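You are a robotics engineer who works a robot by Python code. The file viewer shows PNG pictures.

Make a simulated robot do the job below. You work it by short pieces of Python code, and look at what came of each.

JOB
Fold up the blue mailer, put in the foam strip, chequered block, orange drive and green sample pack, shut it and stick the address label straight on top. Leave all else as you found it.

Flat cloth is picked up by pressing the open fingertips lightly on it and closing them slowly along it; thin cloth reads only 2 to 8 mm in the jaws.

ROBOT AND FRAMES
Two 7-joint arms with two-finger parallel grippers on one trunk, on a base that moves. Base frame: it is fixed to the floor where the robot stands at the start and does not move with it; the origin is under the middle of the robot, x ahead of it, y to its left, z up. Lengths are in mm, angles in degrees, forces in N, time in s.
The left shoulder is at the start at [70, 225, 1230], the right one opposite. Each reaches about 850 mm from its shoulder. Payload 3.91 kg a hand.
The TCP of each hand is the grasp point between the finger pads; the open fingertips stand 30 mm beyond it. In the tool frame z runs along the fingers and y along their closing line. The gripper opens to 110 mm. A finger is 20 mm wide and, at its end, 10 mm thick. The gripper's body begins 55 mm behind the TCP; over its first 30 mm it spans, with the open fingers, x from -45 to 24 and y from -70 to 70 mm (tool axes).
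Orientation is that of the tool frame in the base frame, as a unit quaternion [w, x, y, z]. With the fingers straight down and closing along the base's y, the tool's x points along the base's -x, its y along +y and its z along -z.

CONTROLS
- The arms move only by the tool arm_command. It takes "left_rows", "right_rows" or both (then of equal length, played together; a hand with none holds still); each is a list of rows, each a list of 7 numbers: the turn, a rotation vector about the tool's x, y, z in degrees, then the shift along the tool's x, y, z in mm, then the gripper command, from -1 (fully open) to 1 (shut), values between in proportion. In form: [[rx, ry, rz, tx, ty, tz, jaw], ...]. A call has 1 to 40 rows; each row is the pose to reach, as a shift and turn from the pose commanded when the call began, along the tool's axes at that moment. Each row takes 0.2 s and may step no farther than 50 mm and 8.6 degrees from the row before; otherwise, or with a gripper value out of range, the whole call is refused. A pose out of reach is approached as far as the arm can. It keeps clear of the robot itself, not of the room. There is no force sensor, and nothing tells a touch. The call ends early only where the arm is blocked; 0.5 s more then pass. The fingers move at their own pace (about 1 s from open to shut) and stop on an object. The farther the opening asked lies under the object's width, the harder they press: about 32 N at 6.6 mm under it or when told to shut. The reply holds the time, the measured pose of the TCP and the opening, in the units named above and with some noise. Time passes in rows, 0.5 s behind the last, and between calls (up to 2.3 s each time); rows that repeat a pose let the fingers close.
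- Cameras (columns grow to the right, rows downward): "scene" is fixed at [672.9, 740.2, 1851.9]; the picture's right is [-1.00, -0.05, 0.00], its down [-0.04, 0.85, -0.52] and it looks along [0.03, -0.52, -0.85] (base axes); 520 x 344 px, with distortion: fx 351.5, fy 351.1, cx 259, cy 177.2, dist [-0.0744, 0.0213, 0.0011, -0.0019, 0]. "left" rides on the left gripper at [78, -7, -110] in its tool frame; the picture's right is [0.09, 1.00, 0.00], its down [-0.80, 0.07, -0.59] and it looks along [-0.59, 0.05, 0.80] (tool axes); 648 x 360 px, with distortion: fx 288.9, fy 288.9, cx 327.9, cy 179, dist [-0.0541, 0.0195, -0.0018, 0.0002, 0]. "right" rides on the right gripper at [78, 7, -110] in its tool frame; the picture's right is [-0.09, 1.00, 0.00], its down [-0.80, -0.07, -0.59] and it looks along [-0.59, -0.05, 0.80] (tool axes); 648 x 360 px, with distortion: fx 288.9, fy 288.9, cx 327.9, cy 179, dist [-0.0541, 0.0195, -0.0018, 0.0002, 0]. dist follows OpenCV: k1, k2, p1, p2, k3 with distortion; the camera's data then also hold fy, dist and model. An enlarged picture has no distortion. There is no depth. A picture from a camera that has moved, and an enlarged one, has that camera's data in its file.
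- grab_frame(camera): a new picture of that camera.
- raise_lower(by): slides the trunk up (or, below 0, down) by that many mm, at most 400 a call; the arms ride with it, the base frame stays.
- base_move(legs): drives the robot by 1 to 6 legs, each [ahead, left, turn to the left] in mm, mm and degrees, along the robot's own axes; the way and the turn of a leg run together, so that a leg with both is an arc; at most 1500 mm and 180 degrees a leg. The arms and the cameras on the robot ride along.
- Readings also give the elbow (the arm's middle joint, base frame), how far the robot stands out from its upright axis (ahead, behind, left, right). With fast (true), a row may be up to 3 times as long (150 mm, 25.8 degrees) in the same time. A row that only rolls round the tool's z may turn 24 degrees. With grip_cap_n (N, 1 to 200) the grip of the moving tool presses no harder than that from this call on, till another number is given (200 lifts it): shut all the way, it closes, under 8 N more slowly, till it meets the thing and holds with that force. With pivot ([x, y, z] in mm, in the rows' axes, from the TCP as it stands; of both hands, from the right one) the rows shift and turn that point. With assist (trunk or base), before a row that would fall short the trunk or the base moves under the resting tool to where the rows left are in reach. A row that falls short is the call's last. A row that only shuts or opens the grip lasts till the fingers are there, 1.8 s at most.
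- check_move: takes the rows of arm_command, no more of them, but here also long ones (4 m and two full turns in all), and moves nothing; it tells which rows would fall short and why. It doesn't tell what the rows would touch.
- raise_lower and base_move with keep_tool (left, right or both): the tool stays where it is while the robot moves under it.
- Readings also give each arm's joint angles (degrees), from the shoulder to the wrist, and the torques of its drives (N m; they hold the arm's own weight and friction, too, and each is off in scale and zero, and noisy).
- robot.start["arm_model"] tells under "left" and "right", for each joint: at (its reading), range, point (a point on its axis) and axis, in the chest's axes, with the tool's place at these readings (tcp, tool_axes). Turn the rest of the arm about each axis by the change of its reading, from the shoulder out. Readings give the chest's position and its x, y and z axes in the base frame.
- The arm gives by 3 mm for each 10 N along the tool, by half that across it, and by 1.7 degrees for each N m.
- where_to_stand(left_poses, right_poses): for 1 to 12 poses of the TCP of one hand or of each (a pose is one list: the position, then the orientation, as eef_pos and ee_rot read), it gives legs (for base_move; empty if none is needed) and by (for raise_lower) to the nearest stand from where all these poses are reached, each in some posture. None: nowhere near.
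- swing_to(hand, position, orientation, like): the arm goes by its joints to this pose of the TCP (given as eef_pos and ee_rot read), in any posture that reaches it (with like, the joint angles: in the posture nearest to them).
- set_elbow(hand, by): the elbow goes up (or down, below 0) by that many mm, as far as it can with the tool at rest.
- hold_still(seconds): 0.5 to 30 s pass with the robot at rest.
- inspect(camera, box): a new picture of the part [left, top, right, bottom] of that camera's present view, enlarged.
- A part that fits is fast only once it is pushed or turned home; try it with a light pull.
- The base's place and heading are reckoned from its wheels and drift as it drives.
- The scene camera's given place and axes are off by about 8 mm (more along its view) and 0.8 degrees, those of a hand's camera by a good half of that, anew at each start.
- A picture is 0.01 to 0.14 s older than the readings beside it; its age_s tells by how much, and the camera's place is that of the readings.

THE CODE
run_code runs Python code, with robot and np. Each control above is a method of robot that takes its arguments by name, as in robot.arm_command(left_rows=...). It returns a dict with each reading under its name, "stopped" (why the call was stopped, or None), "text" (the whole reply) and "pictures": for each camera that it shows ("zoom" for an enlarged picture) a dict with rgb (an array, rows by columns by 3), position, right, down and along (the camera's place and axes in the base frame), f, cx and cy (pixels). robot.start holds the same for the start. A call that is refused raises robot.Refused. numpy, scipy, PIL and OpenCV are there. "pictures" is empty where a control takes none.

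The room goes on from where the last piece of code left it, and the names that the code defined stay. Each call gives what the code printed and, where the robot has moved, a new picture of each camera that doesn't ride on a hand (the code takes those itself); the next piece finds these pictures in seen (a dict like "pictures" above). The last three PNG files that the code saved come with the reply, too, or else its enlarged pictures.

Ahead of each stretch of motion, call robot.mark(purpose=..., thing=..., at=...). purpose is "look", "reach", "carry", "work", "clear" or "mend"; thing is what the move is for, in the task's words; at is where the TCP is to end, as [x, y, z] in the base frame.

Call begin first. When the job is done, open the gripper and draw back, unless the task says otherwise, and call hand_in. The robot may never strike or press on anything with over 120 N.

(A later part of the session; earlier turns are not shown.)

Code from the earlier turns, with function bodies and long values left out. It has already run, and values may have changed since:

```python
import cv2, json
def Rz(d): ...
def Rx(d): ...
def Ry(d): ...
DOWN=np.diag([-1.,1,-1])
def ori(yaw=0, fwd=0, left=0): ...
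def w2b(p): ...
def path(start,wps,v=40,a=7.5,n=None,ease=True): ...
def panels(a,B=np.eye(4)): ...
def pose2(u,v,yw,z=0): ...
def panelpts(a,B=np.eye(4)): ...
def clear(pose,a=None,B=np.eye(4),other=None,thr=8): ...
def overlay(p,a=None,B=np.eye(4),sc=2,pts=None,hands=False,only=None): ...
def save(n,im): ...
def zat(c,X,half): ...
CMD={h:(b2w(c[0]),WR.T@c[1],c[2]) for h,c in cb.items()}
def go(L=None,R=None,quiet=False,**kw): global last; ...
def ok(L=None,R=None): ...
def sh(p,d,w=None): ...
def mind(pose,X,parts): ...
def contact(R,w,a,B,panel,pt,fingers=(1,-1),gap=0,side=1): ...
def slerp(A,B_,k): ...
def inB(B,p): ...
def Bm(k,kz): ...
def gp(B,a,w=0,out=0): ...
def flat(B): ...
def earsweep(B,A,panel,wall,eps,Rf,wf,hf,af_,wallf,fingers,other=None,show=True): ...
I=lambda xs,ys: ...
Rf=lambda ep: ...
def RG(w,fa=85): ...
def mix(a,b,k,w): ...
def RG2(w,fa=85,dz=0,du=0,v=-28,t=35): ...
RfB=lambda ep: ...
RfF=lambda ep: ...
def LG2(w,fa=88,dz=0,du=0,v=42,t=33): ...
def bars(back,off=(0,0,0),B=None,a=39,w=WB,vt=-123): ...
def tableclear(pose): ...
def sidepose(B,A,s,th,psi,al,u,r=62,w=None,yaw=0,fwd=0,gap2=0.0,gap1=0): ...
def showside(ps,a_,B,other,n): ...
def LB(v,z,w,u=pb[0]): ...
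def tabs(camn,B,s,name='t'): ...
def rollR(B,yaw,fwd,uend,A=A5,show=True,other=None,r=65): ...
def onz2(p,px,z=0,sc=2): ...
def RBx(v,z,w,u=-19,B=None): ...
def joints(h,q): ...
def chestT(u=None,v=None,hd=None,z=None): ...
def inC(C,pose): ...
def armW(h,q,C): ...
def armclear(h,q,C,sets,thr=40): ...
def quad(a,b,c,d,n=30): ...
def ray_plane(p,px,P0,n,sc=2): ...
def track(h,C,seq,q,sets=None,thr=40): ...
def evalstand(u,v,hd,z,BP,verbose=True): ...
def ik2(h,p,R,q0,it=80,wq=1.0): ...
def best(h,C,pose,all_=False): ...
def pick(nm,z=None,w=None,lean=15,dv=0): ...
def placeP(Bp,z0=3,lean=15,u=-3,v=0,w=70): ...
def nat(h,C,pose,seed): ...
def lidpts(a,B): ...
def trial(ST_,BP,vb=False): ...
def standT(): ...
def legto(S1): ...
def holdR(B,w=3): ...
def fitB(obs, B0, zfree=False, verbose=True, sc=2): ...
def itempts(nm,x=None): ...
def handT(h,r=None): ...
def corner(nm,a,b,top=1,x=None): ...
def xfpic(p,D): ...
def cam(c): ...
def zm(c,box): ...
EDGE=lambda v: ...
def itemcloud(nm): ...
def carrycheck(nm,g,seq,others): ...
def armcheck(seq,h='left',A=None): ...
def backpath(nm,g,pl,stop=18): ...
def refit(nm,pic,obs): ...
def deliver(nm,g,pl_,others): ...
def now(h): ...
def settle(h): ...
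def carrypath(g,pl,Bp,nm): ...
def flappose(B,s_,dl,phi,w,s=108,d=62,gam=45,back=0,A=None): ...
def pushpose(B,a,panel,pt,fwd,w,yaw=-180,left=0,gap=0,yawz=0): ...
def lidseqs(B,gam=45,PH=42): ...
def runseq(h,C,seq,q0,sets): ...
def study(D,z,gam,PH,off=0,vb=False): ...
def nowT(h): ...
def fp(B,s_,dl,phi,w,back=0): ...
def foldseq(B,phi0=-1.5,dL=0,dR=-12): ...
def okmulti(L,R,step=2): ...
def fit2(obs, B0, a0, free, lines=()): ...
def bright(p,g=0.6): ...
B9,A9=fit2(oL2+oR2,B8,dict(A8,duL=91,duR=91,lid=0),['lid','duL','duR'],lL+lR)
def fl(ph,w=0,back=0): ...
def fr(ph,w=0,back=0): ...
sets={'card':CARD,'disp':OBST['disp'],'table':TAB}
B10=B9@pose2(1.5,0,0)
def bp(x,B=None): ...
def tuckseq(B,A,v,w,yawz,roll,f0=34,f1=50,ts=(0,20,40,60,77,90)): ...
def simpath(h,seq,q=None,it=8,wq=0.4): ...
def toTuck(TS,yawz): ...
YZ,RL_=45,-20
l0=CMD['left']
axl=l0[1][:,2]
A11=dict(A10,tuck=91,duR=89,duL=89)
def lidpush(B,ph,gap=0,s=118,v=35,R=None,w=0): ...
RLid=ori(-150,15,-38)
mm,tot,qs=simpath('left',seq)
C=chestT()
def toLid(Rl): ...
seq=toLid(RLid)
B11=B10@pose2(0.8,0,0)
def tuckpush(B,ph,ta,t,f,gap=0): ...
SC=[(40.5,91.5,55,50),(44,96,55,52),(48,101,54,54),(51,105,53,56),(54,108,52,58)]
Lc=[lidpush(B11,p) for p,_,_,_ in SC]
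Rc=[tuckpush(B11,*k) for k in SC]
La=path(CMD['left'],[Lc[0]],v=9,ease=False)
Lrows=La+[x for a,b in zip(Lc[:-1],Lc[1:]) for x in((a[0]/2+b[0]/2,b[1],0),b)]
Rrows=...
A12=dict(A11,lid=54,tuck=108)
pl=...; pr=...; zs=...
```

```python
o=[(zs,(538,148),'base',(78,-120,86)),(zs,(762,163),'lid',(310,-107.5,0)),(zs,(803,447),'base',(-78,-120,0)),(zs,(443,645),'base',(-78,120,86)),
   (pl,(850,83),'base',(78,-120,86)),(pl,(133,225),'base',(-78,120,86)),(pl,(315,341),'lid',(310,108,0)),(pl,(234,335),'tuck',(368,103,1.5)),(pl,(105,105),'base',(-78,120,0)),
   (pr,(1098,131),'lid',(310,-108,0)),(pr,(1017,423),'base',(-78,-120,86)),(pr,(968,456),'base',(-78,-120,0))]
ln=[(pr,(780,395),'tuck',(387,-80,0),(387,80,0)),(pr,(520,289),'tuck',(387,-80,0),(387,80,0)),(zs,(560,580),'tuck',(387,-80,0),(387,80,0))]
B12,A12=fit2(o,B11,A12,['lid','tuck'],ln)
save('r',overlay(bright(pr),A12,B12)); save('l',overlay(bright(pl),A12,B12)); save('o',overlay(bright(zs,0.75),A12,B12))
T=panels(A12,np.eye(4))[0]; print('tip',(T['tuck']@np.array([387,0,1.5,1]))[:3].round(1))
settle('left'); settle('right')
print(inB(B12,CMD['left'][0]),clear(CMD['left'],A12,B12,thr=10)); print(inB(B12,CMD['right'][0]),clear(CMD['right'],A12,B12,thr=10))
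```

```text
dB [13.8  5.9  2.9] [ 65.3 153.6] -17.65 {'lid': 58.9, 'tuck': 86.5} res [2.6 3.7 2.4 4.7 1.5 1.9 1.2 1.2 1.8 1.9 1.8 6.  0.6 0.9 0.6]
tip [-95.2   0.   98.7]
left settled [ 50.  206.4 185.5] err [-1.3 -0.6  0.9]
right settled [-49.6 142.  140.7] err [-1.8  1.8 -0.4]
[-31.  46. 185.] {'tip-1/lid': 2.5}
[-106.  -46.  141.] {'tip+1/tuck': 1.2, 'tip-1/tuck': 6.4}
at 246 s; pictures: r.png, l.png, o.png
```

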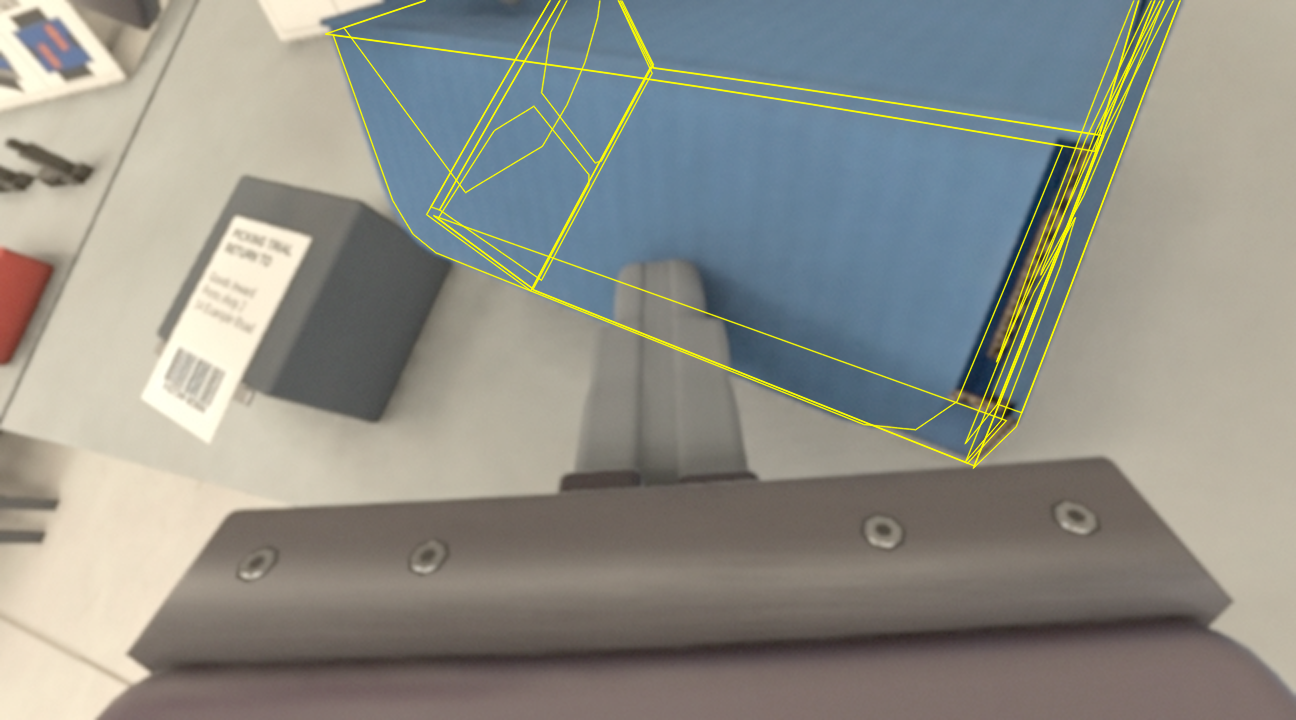

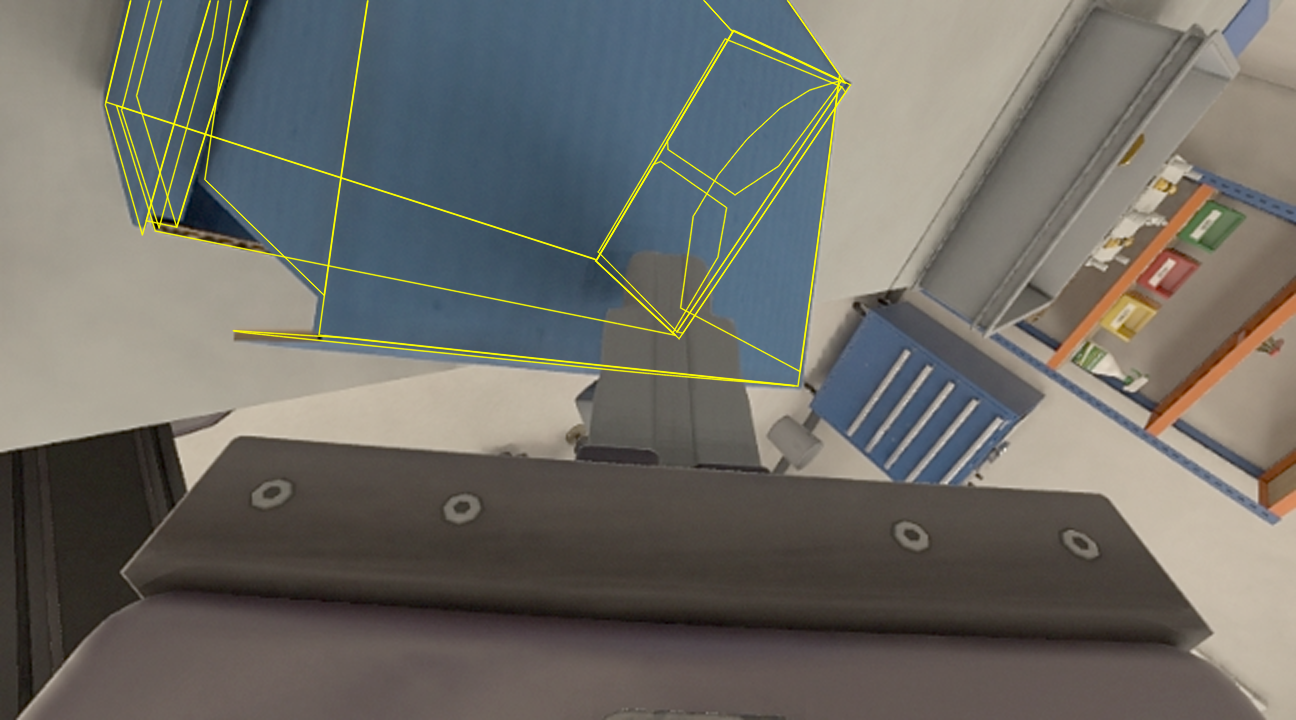

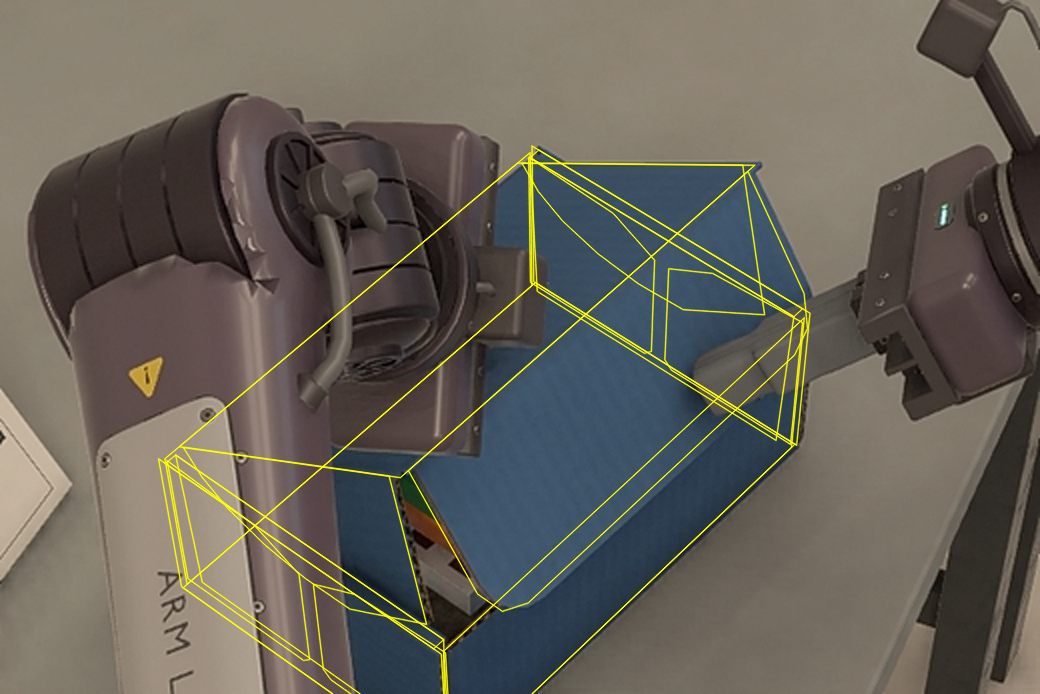

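```python
def brace(B,gap=0.5,fwd=12,left=-18,w=40,v=-12,z=86):
    R=B[:3,:3]@Rx(left)@Ry(-fwd)@Rz(-180)@DOWN; R=B[:3,:3]@Ry(-fwd)@Rx(left)@Rz(-180)@DOWN
    X=np.vstack([panelpts(A12,B)[k] for k in('back','lid')]); parts=['tip+1','fin+1','tip-1','fin-1']
    for u in np.arange(130,60,-0.25):
        ps=(bp([u,v,z],B),R,w)
        if mind(ps,X,parts)<=gap: return ps
BRc=brace(B12); print(inB(B12,BRc[0]),clear(BRc,A12,B12,other=CMD['right'],thr=25))
l0=CMD['left']
wL=[(bp([-14,46,197],B12),slerp(l0[1],BRc[1],0.1),4),(bp([50,22,180],B12),slerp(l0[1],BRc[1],0.55),24),(bp([97,-5,125],B12),slerp(l0[1],BRc[1],0.95),40),sh(BRc,B12[:3,0]*7+[0,0,4])]
toB=path(l0,wL,v=26,a=7)
print([min(list(clear(r,A12,B12,other=CMD['right'],thr=30).values())+[30]) for r in toB]); print(simpath('left',toB+[BRc])[:2]); ok(toB+[BRc],None)
def tuckpush(B,ph,ta,t,f,gap=0,v=-30): return pushpose(B,dict(A11,lid=ph,tuck=ta),'tuck',(310+t,v),f,0,yaw=-180+RL_,yawz=YZ,gap=gap)
for t in(46,48,50,52): print(t,(tuckpush(B12,58.9,86.5,t,58,v=-28)[0]-CMD['right'][0]).round(1))
for f in(58,45,35,25):
    a_=dict(A12,lid=67,tuck=105); ps=tuckpush(B12,67,105,48,f); print(f,inB(B12,ps[0]),clear(ps,a_,B12,other=BRc,thr=14))
```

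```text
[ 89. -12.  86.] {'tip+1/back': 0.3, 'fin+1/back': 1.6, 'tip-1/back': 3.0, 'fin-1/back': 0.3, 'tip+1/lid': 0.3, 'fin+1/lid': 1.6, 'tip-1/lid': 8.7, 'fin-1/lid': 0.3, 'rail/lid': 16.1, 'body/lid': 24.3, 'aux/lid': 15.3}
[13.2, 22.5, 27.0, 29.5, 30.0, 26.7, 19.9, 15.3, 11.4, 8.0]
([17, 16, 17, 17, 18, 20, 21, 23, 25, 24, 26], 9)
11 rows: every row is in reach
46 [4.4 0.4 3.4]
48 [3.3 0.7 1.7]
50 [2.2 1.  0.1]
52 [ 1.1  1.4 -1.6]
58 [-95. -46. 111.] {'tip+1/front': -0.2, 'tip-1/front': 5.0, 'tip+1/tuck': -0.3, 'fin+1/tuck': 12.5, 'tip-1/tuck': 2.9}
45 [-94. -44. 116.] {'tip+1/front': 2.7, 'tip-1/front': 7.8, 'tip+1/tuck': -0.2, 'fin+1/tuck': 12.0, 'tip-1/tuck': 4.4}
35 [-93. -41. 120.] {'tip+1/front': 4.9, 'tip-1/front': 9.1, 'tip+1/tuck': -0.4, 'fin+1/tuck': 10.6, 'tip-1/tuck': 4.5}
25 [-90. -38. 122.] {'tip+1/front': 6.3, 'tip-1/front': 9.4, 'tip+1/tuck': -0.1, 'fin+1/tuck': 8.1, 'tip-1/tuck': 4.0}
at 246 s; pictures: scene
```

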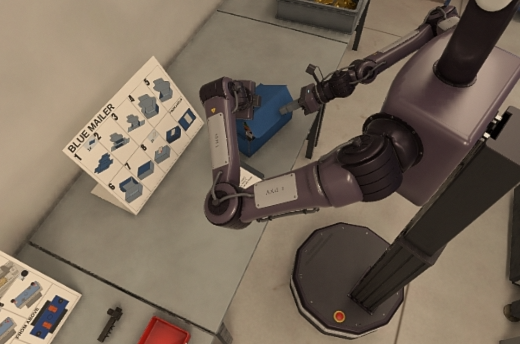

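```python
rows=path(l0,wL+[sh(BRc,B12[:3,0]*0.7)],v=26,a=7)
robot.mark(purpose='reach',thing='blue mailer: hold its back wall',at=w2b(BRc[0]).tolist())
go(rows,None); settle('left'); print((CMD['left'][0]-BRc[0]).round(1),inB(B12,CMD['left'][0]))
save('l0',overlay(bright(cam('left')),A12,B12)); settle('right')
SC=[(58.3,92,51,53),(57.6,98,51,48),(57,104,51,43),(56.8,109.5,51,38)]
Rrows=path(CMD['right'],[tuckpush(B12,*k,v=-28) for k in SC],v=5,a=3.5)
Lrows=[BRc]
print(len(Rrows))
if ok(Lrows,Rrows):
    robot.mark(purpose='work',thing='blue mailer: tuck flap in',at=w2b(Rrows[-1][0]).tolist())
    go(Lrows,Rrows)
    A13=dict(A12,lid=56.8,tuck=109.5); pr=cam('right'); pl=cam('left')
    save('r',overlay(bright(pr),A13,B12)); save('l',overlay(bright(pl),A13,B12))
    zs=zat('scene',B12[:3,3]+[0,0,100],62); save('o',overlay(bright(zs,0.75),A13,B12))
```

```text
left p [147.6 114.8  86.1] err [ 0.7 -0.3  0.1] rot [ 0.4 -0.1 -0.1] w 40.1 q [ 71.   3. -76.  36. -62. -10. -67.]
right p [-50.1 142.  140.1] err [-0.5  0.  -0.6] rot [-0.1  0.3  0.2] w 0.0 q [ 50.  57. -90. 121.  -0. -28. -97.]
t 249.3 chest [-467.6  328.2  476.1]
left settled [145.8 114.3  84.2] err [-1.2 -0.7 -1.8]
[-0.5 -1.  -1.8] [ 89. -13.  84.]
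right settled [-49.4 141.4 141.6] err [ 0.2 -0.7  0.8]
7
7 rows: every row is in reach
left p [148.2 117.3  85.9] err [ 1.9  2.  -0.1] rot [ 0.6  0.  -0.3] w 40.0 q [ 71.   4. -76.  36. -62. -10. -67.]
right p [-29.7 142.5 139.2] err [-1.5  0.9 -2.4] rot [-0.1  0.4  0.2] w 0.0 q [ 63.  46. -84. 113. -43. -29. -70.]
t 250.9 chest [-465.7  330.4  476.3]
at 251 s; pictures: scene, r.png, l.png, o.png
```

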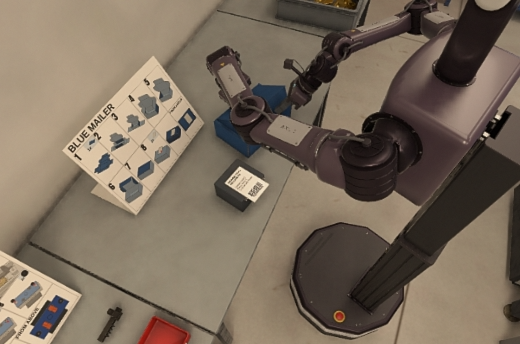

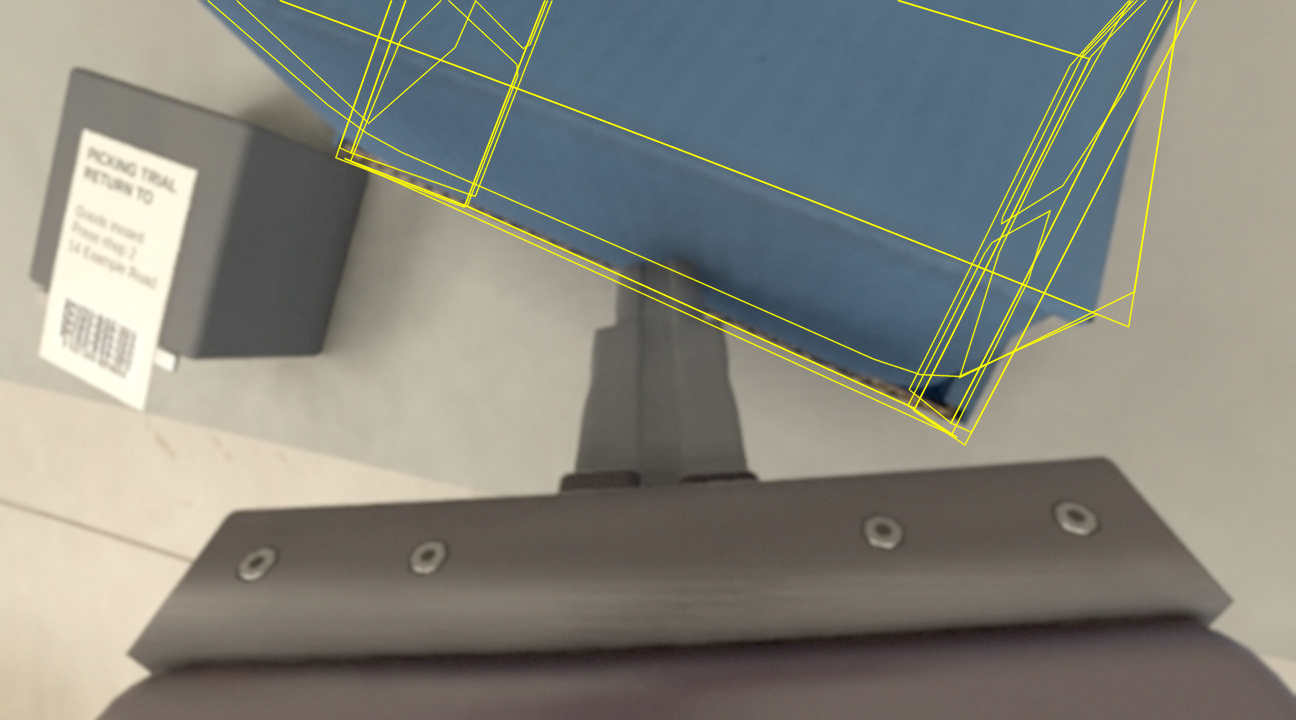

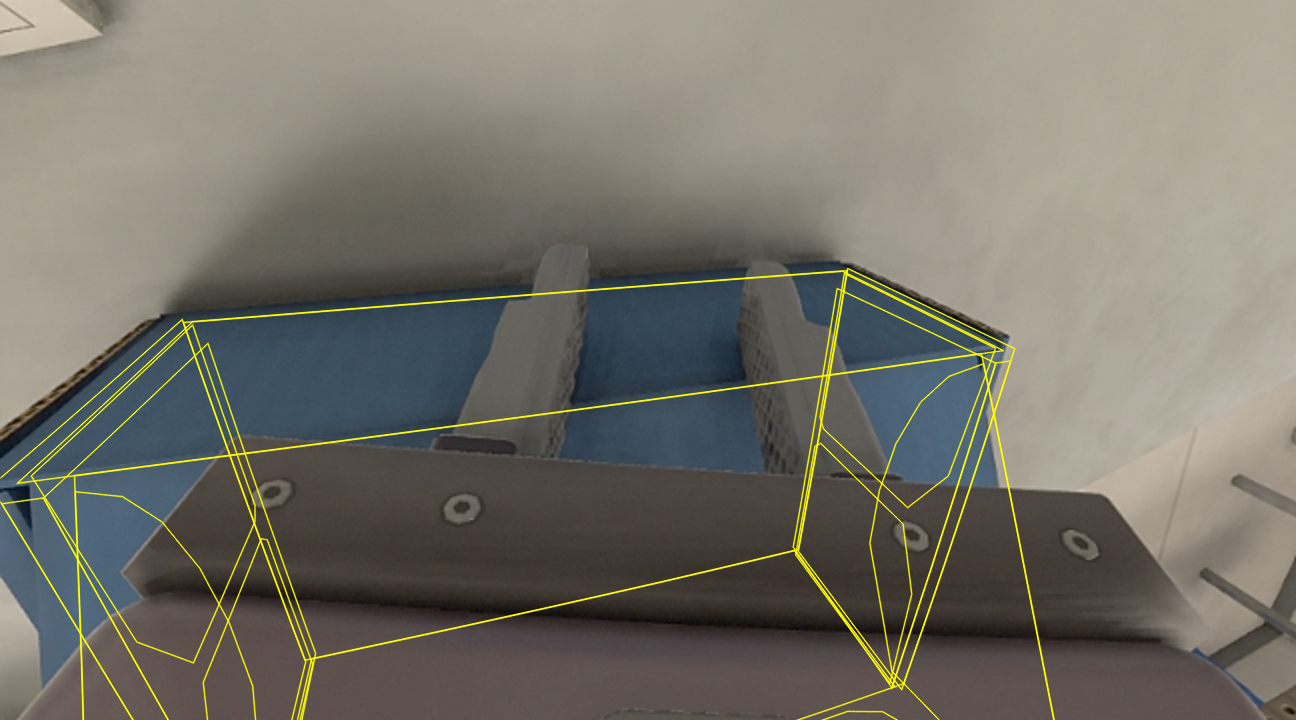

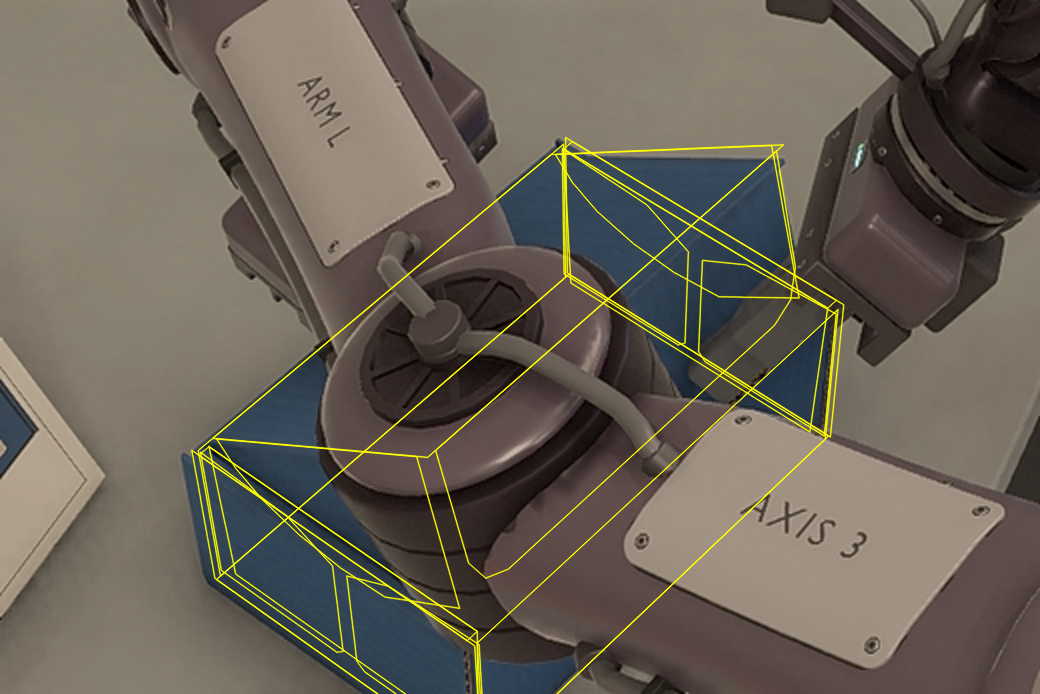

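```python
z1=zm('right',[400,120,580,230]); z2=zm('right',[130,20,310,130])
save('a',cv2.resize(bright(z1,0.75)['rgb'],None,fx=2,fy=2,interpolation=cv2.INTER_CUBIC)); save('b',cv2.resize(bright(z2,0.75)['rgb'],None,fx=2,fy=2,interpolation=cv2.INTER_CUBIC))
z3=zat('scene',bp([-77,-80,95],B12),43); save('c',cv2.resize(bright(z3,0.7)['rgb'],None,fx=2,fy=2,interpolation=cv2.INTER_CUBIC))
```

```text
at 251 s; pictures: a.png, b.png, c.png
```

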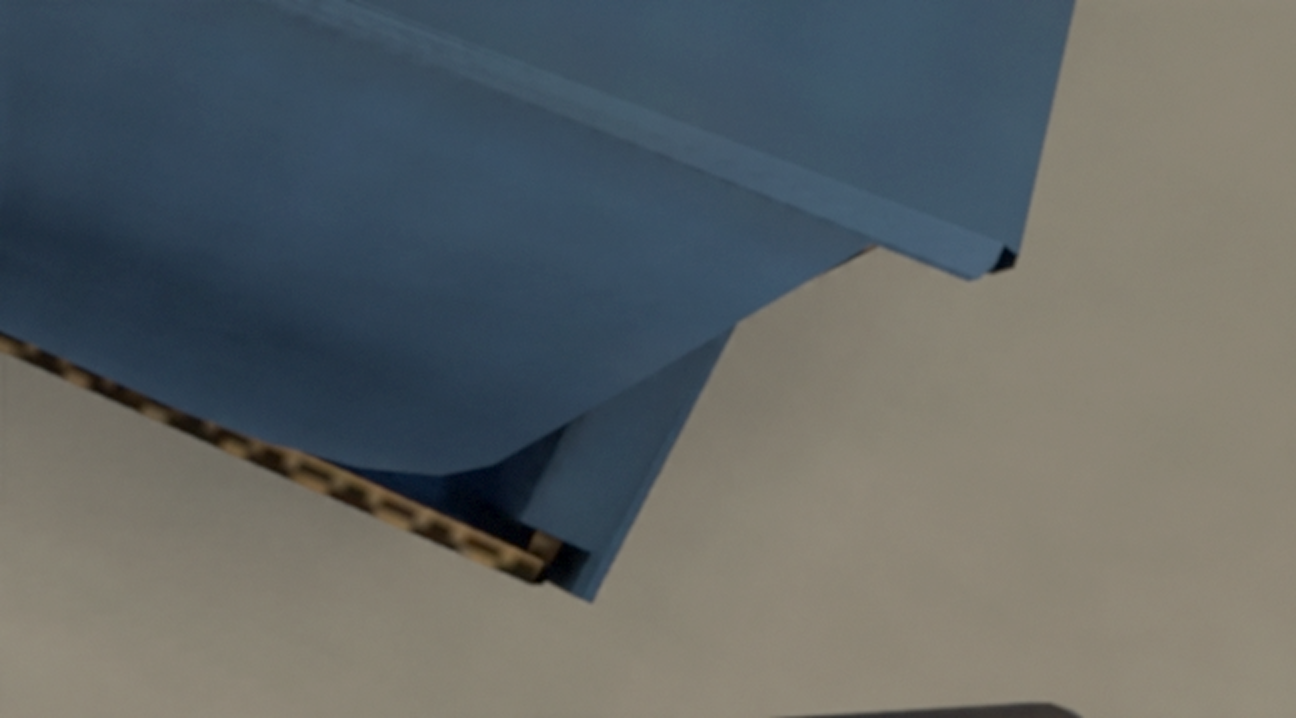

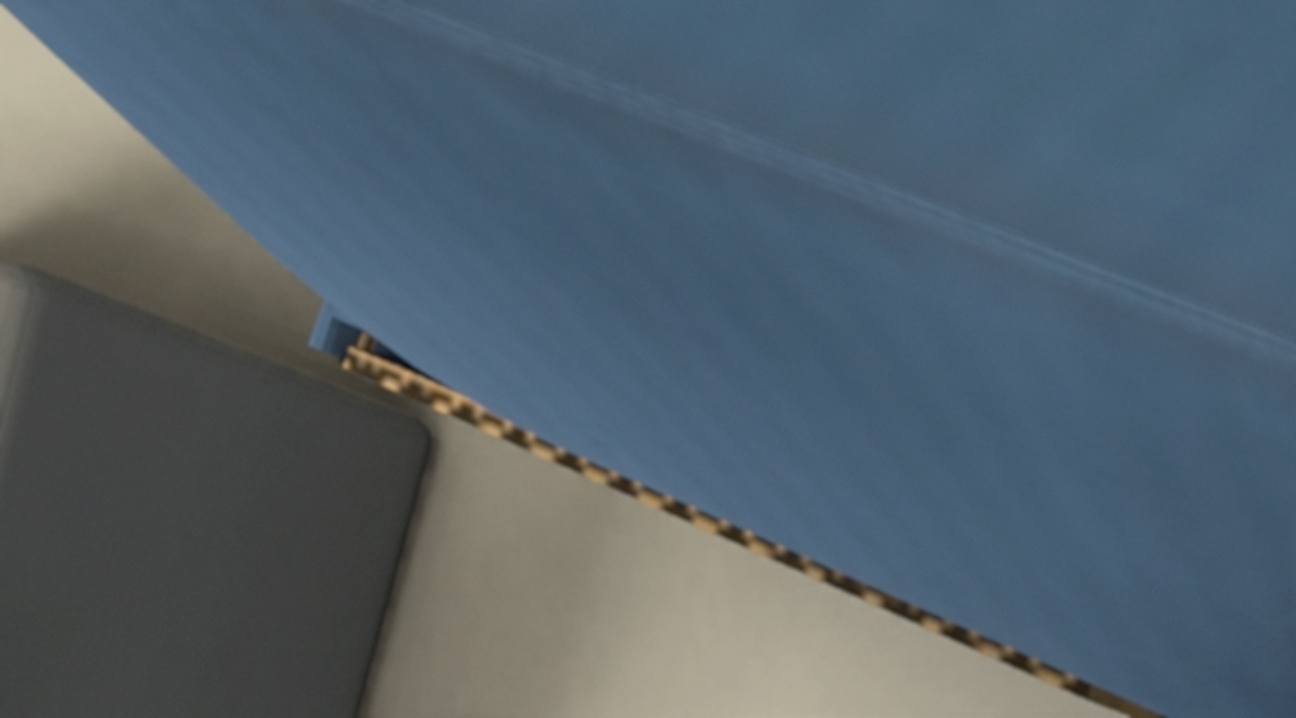

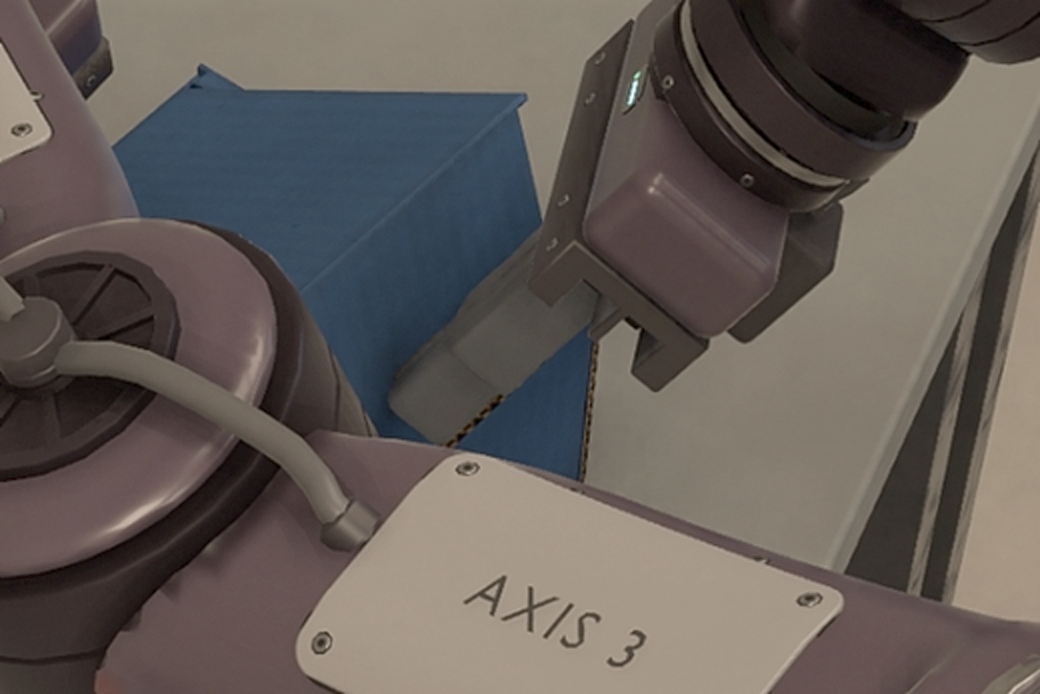

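```python
o=[(z1,(593,602),'base',(-78,-120,86)),(z1,(1015,258),'lid',(310,-107.5,1)),(z1,(497,463),'tuck',(368,-103,0)),(z1,(441,476),'tuck',(378,-99,0)),(z2,(310,346),'base',(-78,120,86)),
   (pl,(163,316),'base',(78,120,0)),(pl,(843,262),'base',(78,-120,0)),(pl,(1008,338),'base',(78,-120,86)),(z3,(202,65),'base',(78,-120,86)),(z3,(527,96),'lid',(310,-107.5,0))]
ln=[(z2,(30,33),'tuck',(312,103,0),(368,103,0)),(z2,(800,160),'lid',(310,100,-0.5),(310,-100,-0.5))]
B13,A13=fit2(o,B12,A13,['lid','tuck'],ln)
T=panels(A13,np.eye(4))[0]; print('tip',(T['tuck']@np.array([387,0,0,1]))[:3].round(1))
save('r',overlay(bright(z1,0.75),A13,B13))
settle('left'); settle('right')
print(inB(B13,CMD['right'][0]),clear(CMD['right'],A13,B13,thr=30)); print(inB(B13,CMD['left'][0]),clear(CMD['left'],A13,B13,thr=8))
for t in(42,45,48,51): print(t,(tuckpush(B13,A13['lid'],A13['tuck'],t,38,v=-30)[0]-CMD['right'][0]).round(1))
```

```text
dB [2.6 2.5 0.4] [ 68.6 155.1] -17.29 {'lid': 60.0, 'tuck': 105.3} res [2.  1.3 0.2 2.4 1.9 1.1 1.  1.5 1.8 2.2 0.1 0.2]
tip [-73.9   0.   85.4]
left settled [148.1 117.7  86.4] err [1.9 2.5 0.4]
right settled [-30.  141.2 139.5] err [-1.9 -0.4 -2. ]
[-90. -43. 140.] {'tip+1/front': 22.2, 'tip-1/front': 25.2, 'tip+1/lid': 28.4, 'fin+1/lid': 26.5, 'rail/lid': 28.0, 'tip+1/tuck': 1.1, 'fin+1/tuck': 13.9, 'tip-1/tuck': 4.7, 'fin-1/tuck': 21.5, 'rail/tuck': 28.7}
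[ 87. -12.  86.] {'tip+1/back': -1.4, 'fin+1/back': 1.7, 'tip-1/back': 1.6, 'fin-1/back': -1.1, 'tip+1/lid': -1.4, 'fin+1/lid': 1.8, 'tip-1/lid': 7.8, 'fin-1/lid': -1.1}
42 [ 3.6 -0.2  3.5]
45 [1.  0.6 1.1]
48 [ 1.7  0.4 -2.2]
51 [ 0.1  0.9 -4.8]
at 251 s; pictures: r.png
```

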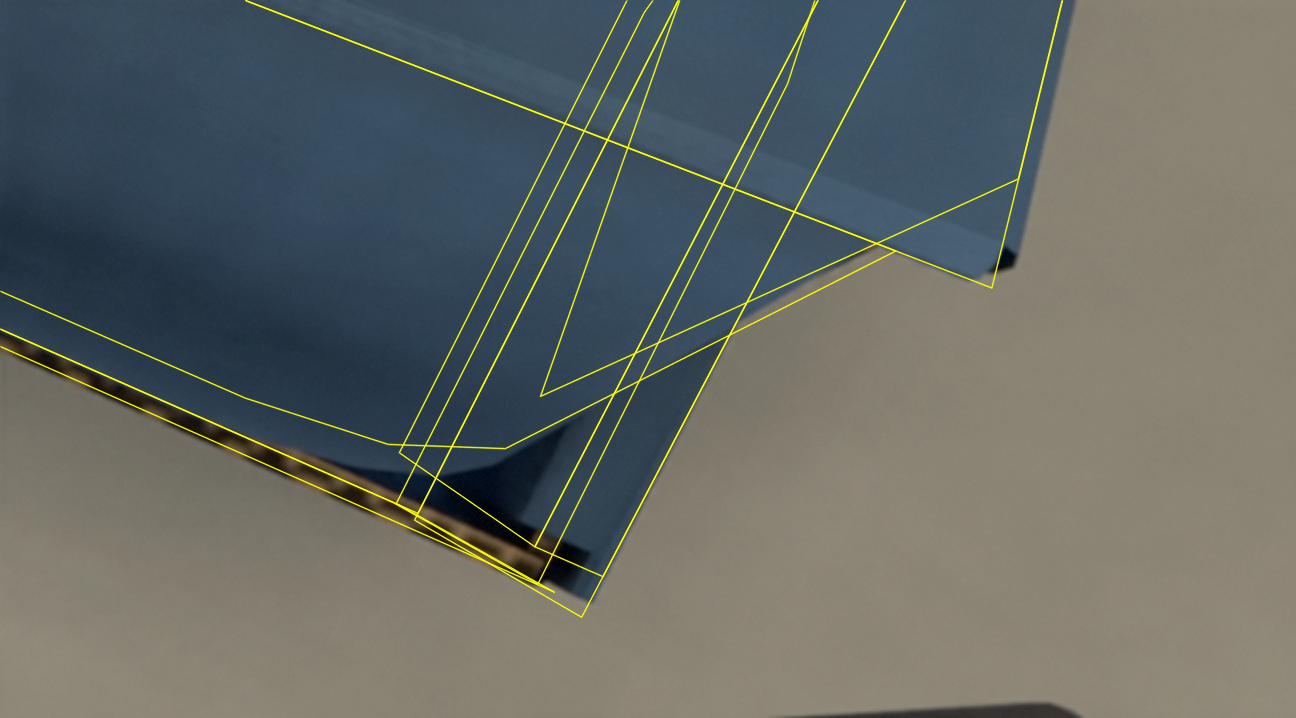

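```python
r0=CMD['right']; eu=B13[:3,0]
R1=B13[:3,:3]@Rz(YZ)@ori(-180+RL_,35)
piv=r0[0]+r0[1]@np.array([6,4,28.])
def rot_about(ps,Rn,d): return (piv+Rn@ps[1].T@(ps[0]-piv)+d,Rn,0)
rows=[rot_about(r0,slerp(r0[1],R1,t),eu*5.2*t+np.array([0,0,0.8*t])) for t in(0.4,0.8,1)]
robot.mark(purpose='work',thing='blue mailer: tuck flap in',at=w2b(rows[-1][0]).tolist())
go(None,rows)
z1=zm('right',[400,110,580,220]); z2=zm('right',[130,20,310,130])
save('a',cv2.resize(bright(z1,0.75)['rgb'],None,fx=2,fy=2,interpolation=cv2.INTER_CUBIC)); save('b',cv2.resize(bright(z2,0.75)['rgb'],None,fx=2,fy=2,interpolation=cv2.INTER_CUBIC))
```

```text
left p [148.3 117.3  85.9] err [ 0.1 -0.4 -0.5] rot [ 0.4  0.1 -0. ] w 40.1 q [ 71.   4. -76.  36. -62. -10. -67.]
right p [-23.9 140.1 140.5] err [ 0.2  0.2 -0.9] rot [0.1 0.2 0.1] w 0.0 q [ 65.  44. -83. 111. -48. -28. -68.]
t 251.8 chest [-465.6  330.4  476.3]
at 252 s; pictures: scene, a.png, b.png
```

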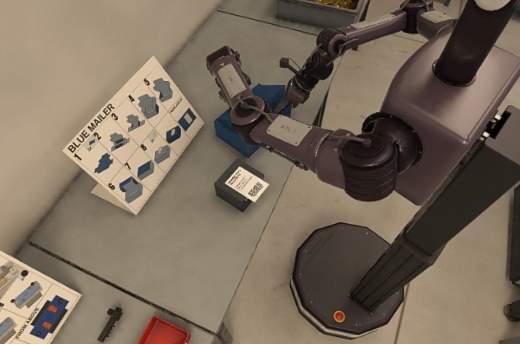

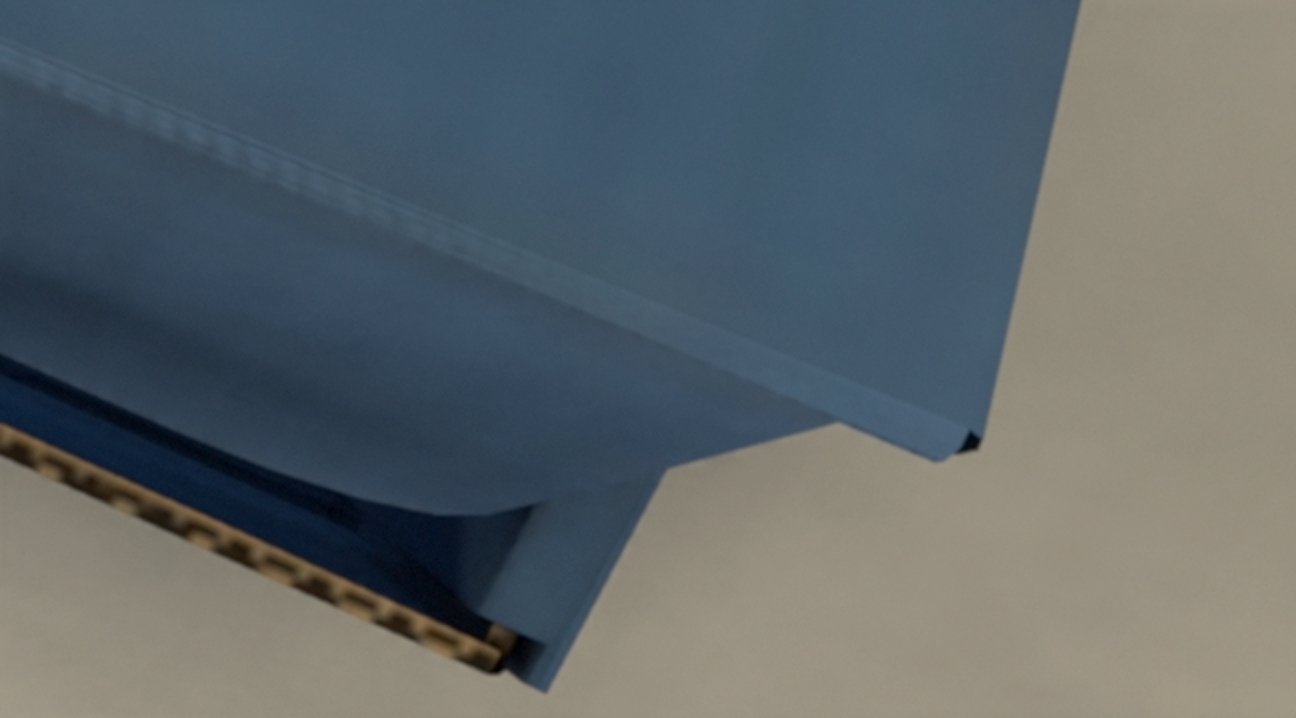

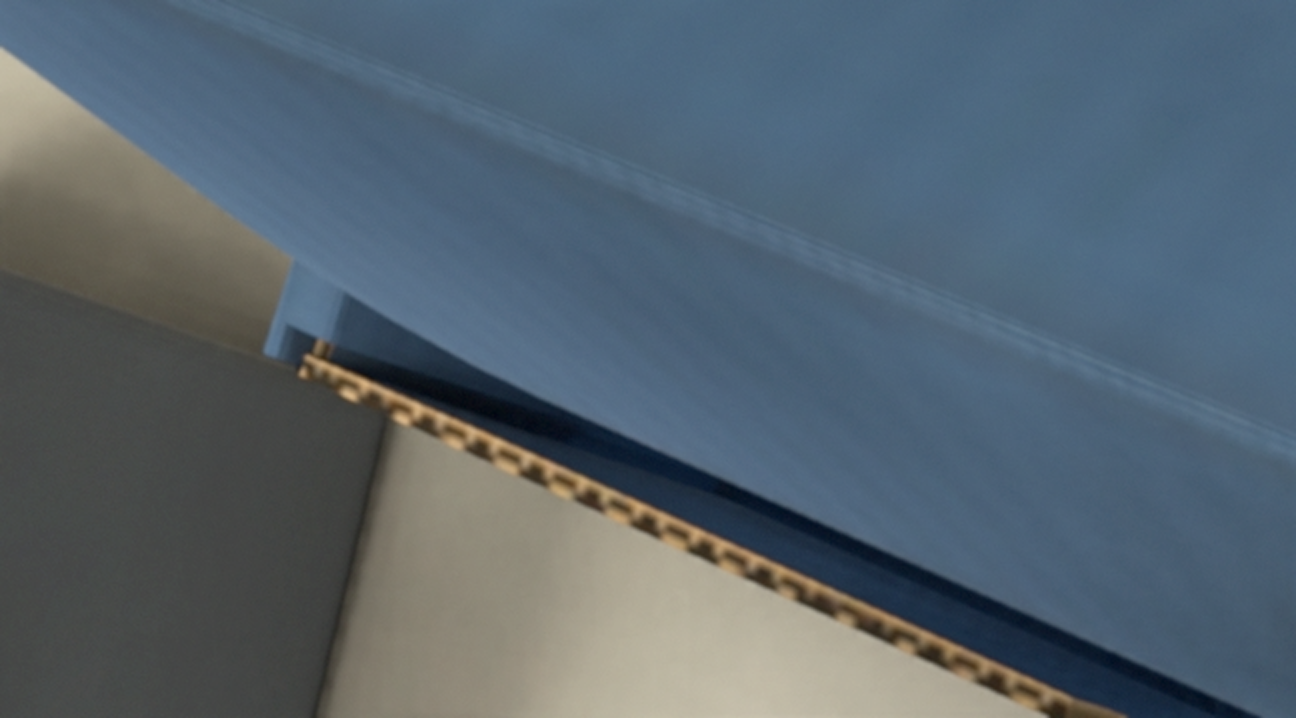

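```python
r0=CMD['right']
rows=[sh(r0,eu*a+[0,0,b]) for a,b in((-0.8,-3),(-2.3,-7.5),(-4.3,-12),(-6.2,-16),(-6.8,-17))]
print(clear(rows[-1],A13,B13,thr=12))
robot.mark(purpose='work',thing='blue mailer: tuck flap down inside the front wall',at=w2b(rows[-1][0]).tolist())
go(None,rows)
A14=dict(A13,lid=67.5,tuck=104); pr=cam('right')
save('r',overlay(bright(pr),A14,B13))
zs=zat('scene',B12[:3,3]+[0,0,100],62); save('o',overlay(bright(zs,0.75),A14,B13))
z1=zm('right',[400,110,600,230]); save('a',cv2.resize(bright(z1,0.75)['rgb'],None,fx=2,fy=2,interpolation=cv2.INTER_CUBIC))
```

```text
{'tip+1/front': 7.8, 'tip+1/tuck': -0.3, 'fin+1/tuck': 10.9, 'tip-1/tuck': 2.7}
left p [148.3 117.3  85.8] err [ 0.1 -0.4 -0.6] rot [ 0.5  0.1 -0.1] w 40.1 q [ 71.   4. -76.  36. -62. -10. -67.]
right p [-29.9 142.3 125.6] err [0.7 0.3 1.2] rot [-0.1 -0.   0.1] w 0.0 q [ 63.  44. -84. 111. -45. -29. -70.]
t 253.2 chest [-465.6  330.3  476.3]
at 253 s; pictures: scene, r.png, o.png, a.png
```

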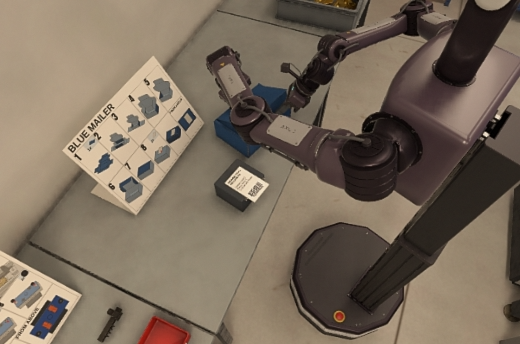

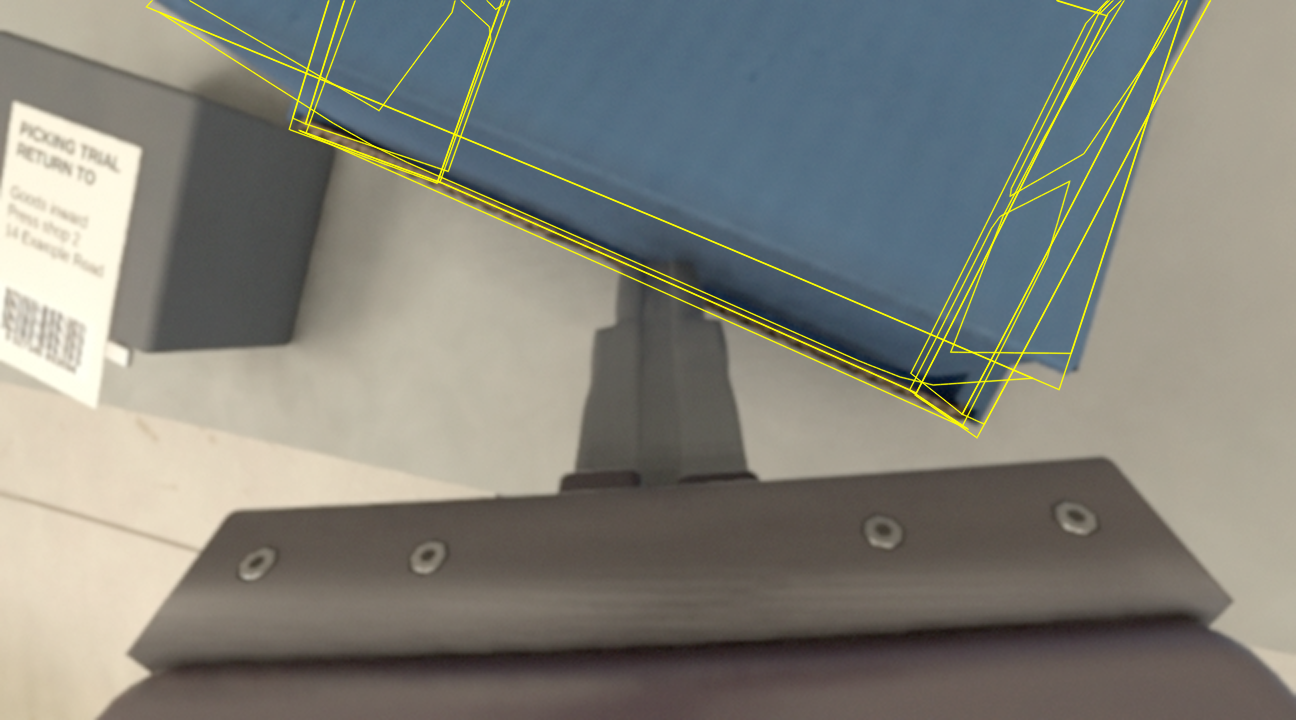

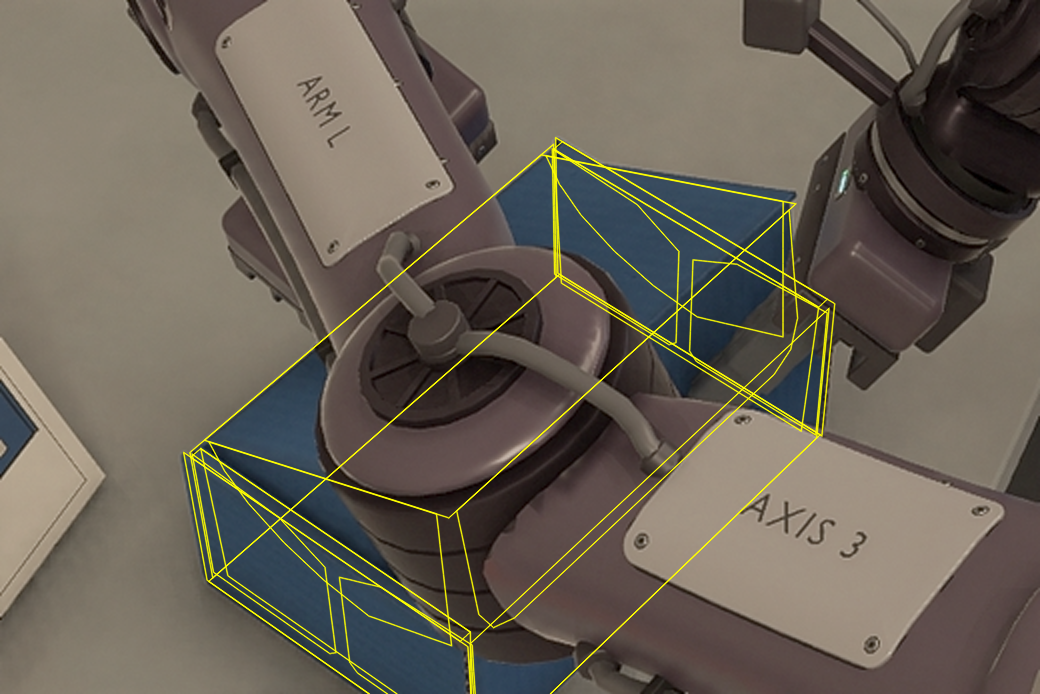

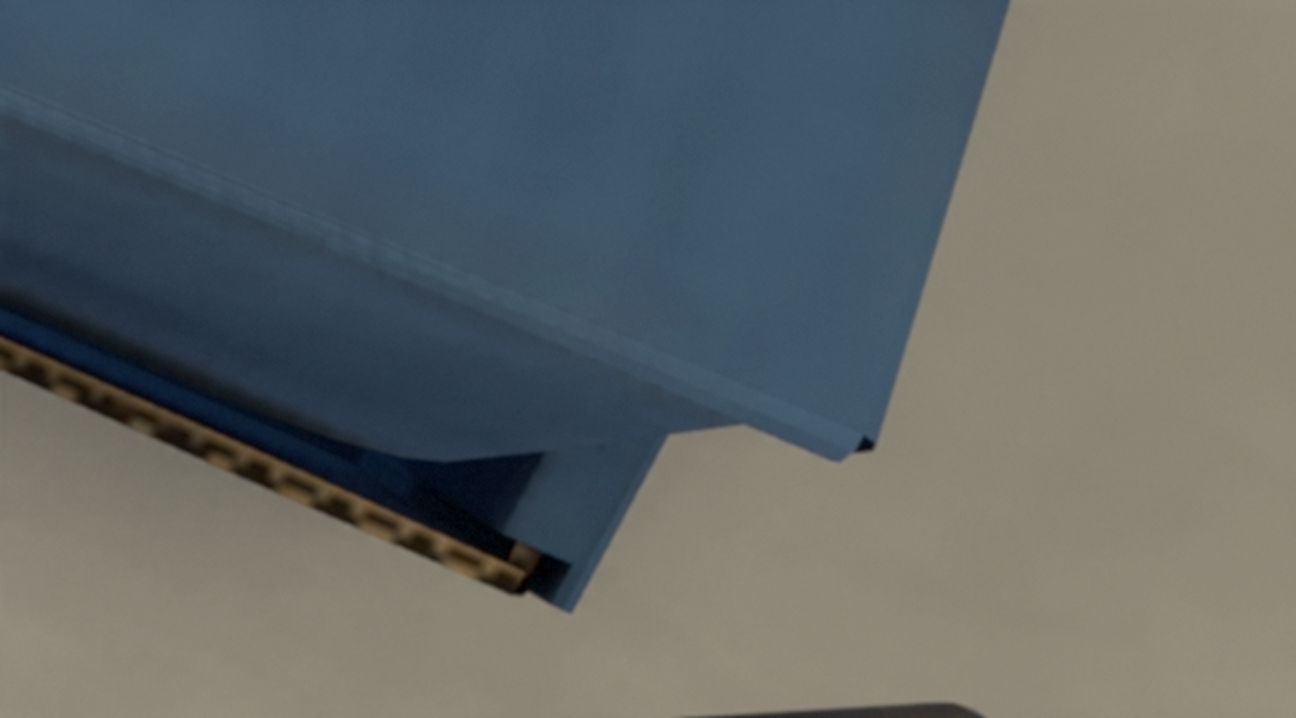

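```python
settle('right'); r0=CMD['right']
def lidR(ph,gap=0,s=128,v=-28): return contact(r0[1],0,dict(A14,lid=ph,tuck=90),B13,'lid',(160+s,v),gap=gap)
top=lidR(65.5,9)
wR=[sh(r0,eu*-5+[0,0,-2]),sh(r0,eu*-15+[0,0,14]),sh(r0,eu*-8+[0,0,58]),sh(top,eu*-8+[0,0,9]),top]
up=path(r0,wR,v=18,ease=False)
down=[lidR(p) for p in(66,70,75,80,84,87,89.5,91,91)]
A_=dict(A14,lid=65.5,tuck=102)
print([min(list(clear(r,A_,B13,thr=30).values())+[30]) for r in up]); print(inB(B13,down[-1][0]),clear(down[-1],dict(A14,lid=90,tuck=90),B13,other=CMD['left'],thr=14))
print([round(min([v for k,v in clear(r,other=CMD['left'],thr=30).items() if 'other' in k]+[75])) for r in up+down])
if ok(None,up+down):
    robot.mark(purpose='work',thing='blue mailer: press the lid shut',at=w2b(down[-1][0]).tolist())
    go(None,up+down)
    A15=dict(A14,lid=90,tuck=90); pr=cam('right'); pl=cam('left')
    save('r',overlay(bright(pr),A15,B13)); save('l',overlay(bright(pl),A15,B13))
    zs=zat('scene',B12[:3,3]+[0,0,70],62); save('o',cv2.resize(bright(zs,0.75)['rgb'],None,fx=2,fy=2,interpolation=cv2.INTER_CUBIC))
```

```text
right settled [-29.1 142.3 124.9] err [1.5 0.3 0.5]
[7.8, 13.5, 15.6, 17.3, 14.1, 6.7, 12.2, 9.0]
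[-62. -39. 115.] {'tip-1/front': 12.8, 'tip+1/lid': -1.9, 'tip-1/lid': 0.1, 'tip+1/tuck': 12.5, 'tip-1/tuck': 9.2}
[75, 75, 75, 75, 73, 62, 55, 46, 47, 47, 47, 47, 48, 48, 48, 48, 48]
17 rows: every row is in reach
left p [149.5 116.4  87.8] err [ 1.4 -1.3  1.4] rot [ 0.5  0.1 -0.1] w 40.0 q [ 71.   4. -76.  37. -62. -10. -67.]
right p [ -1.1 136.5 114.9] err [ 1.2  0.1 -0.5] rot [ 0.1 -0.1  0. ] w 0.0 q [ 64.  41. -85. 105. -44. -26. -72.]
t 256.6 chest [-464.5  329.4  474.5]
at 257 s; pictures: scene, r.png, l.png, o.png
```

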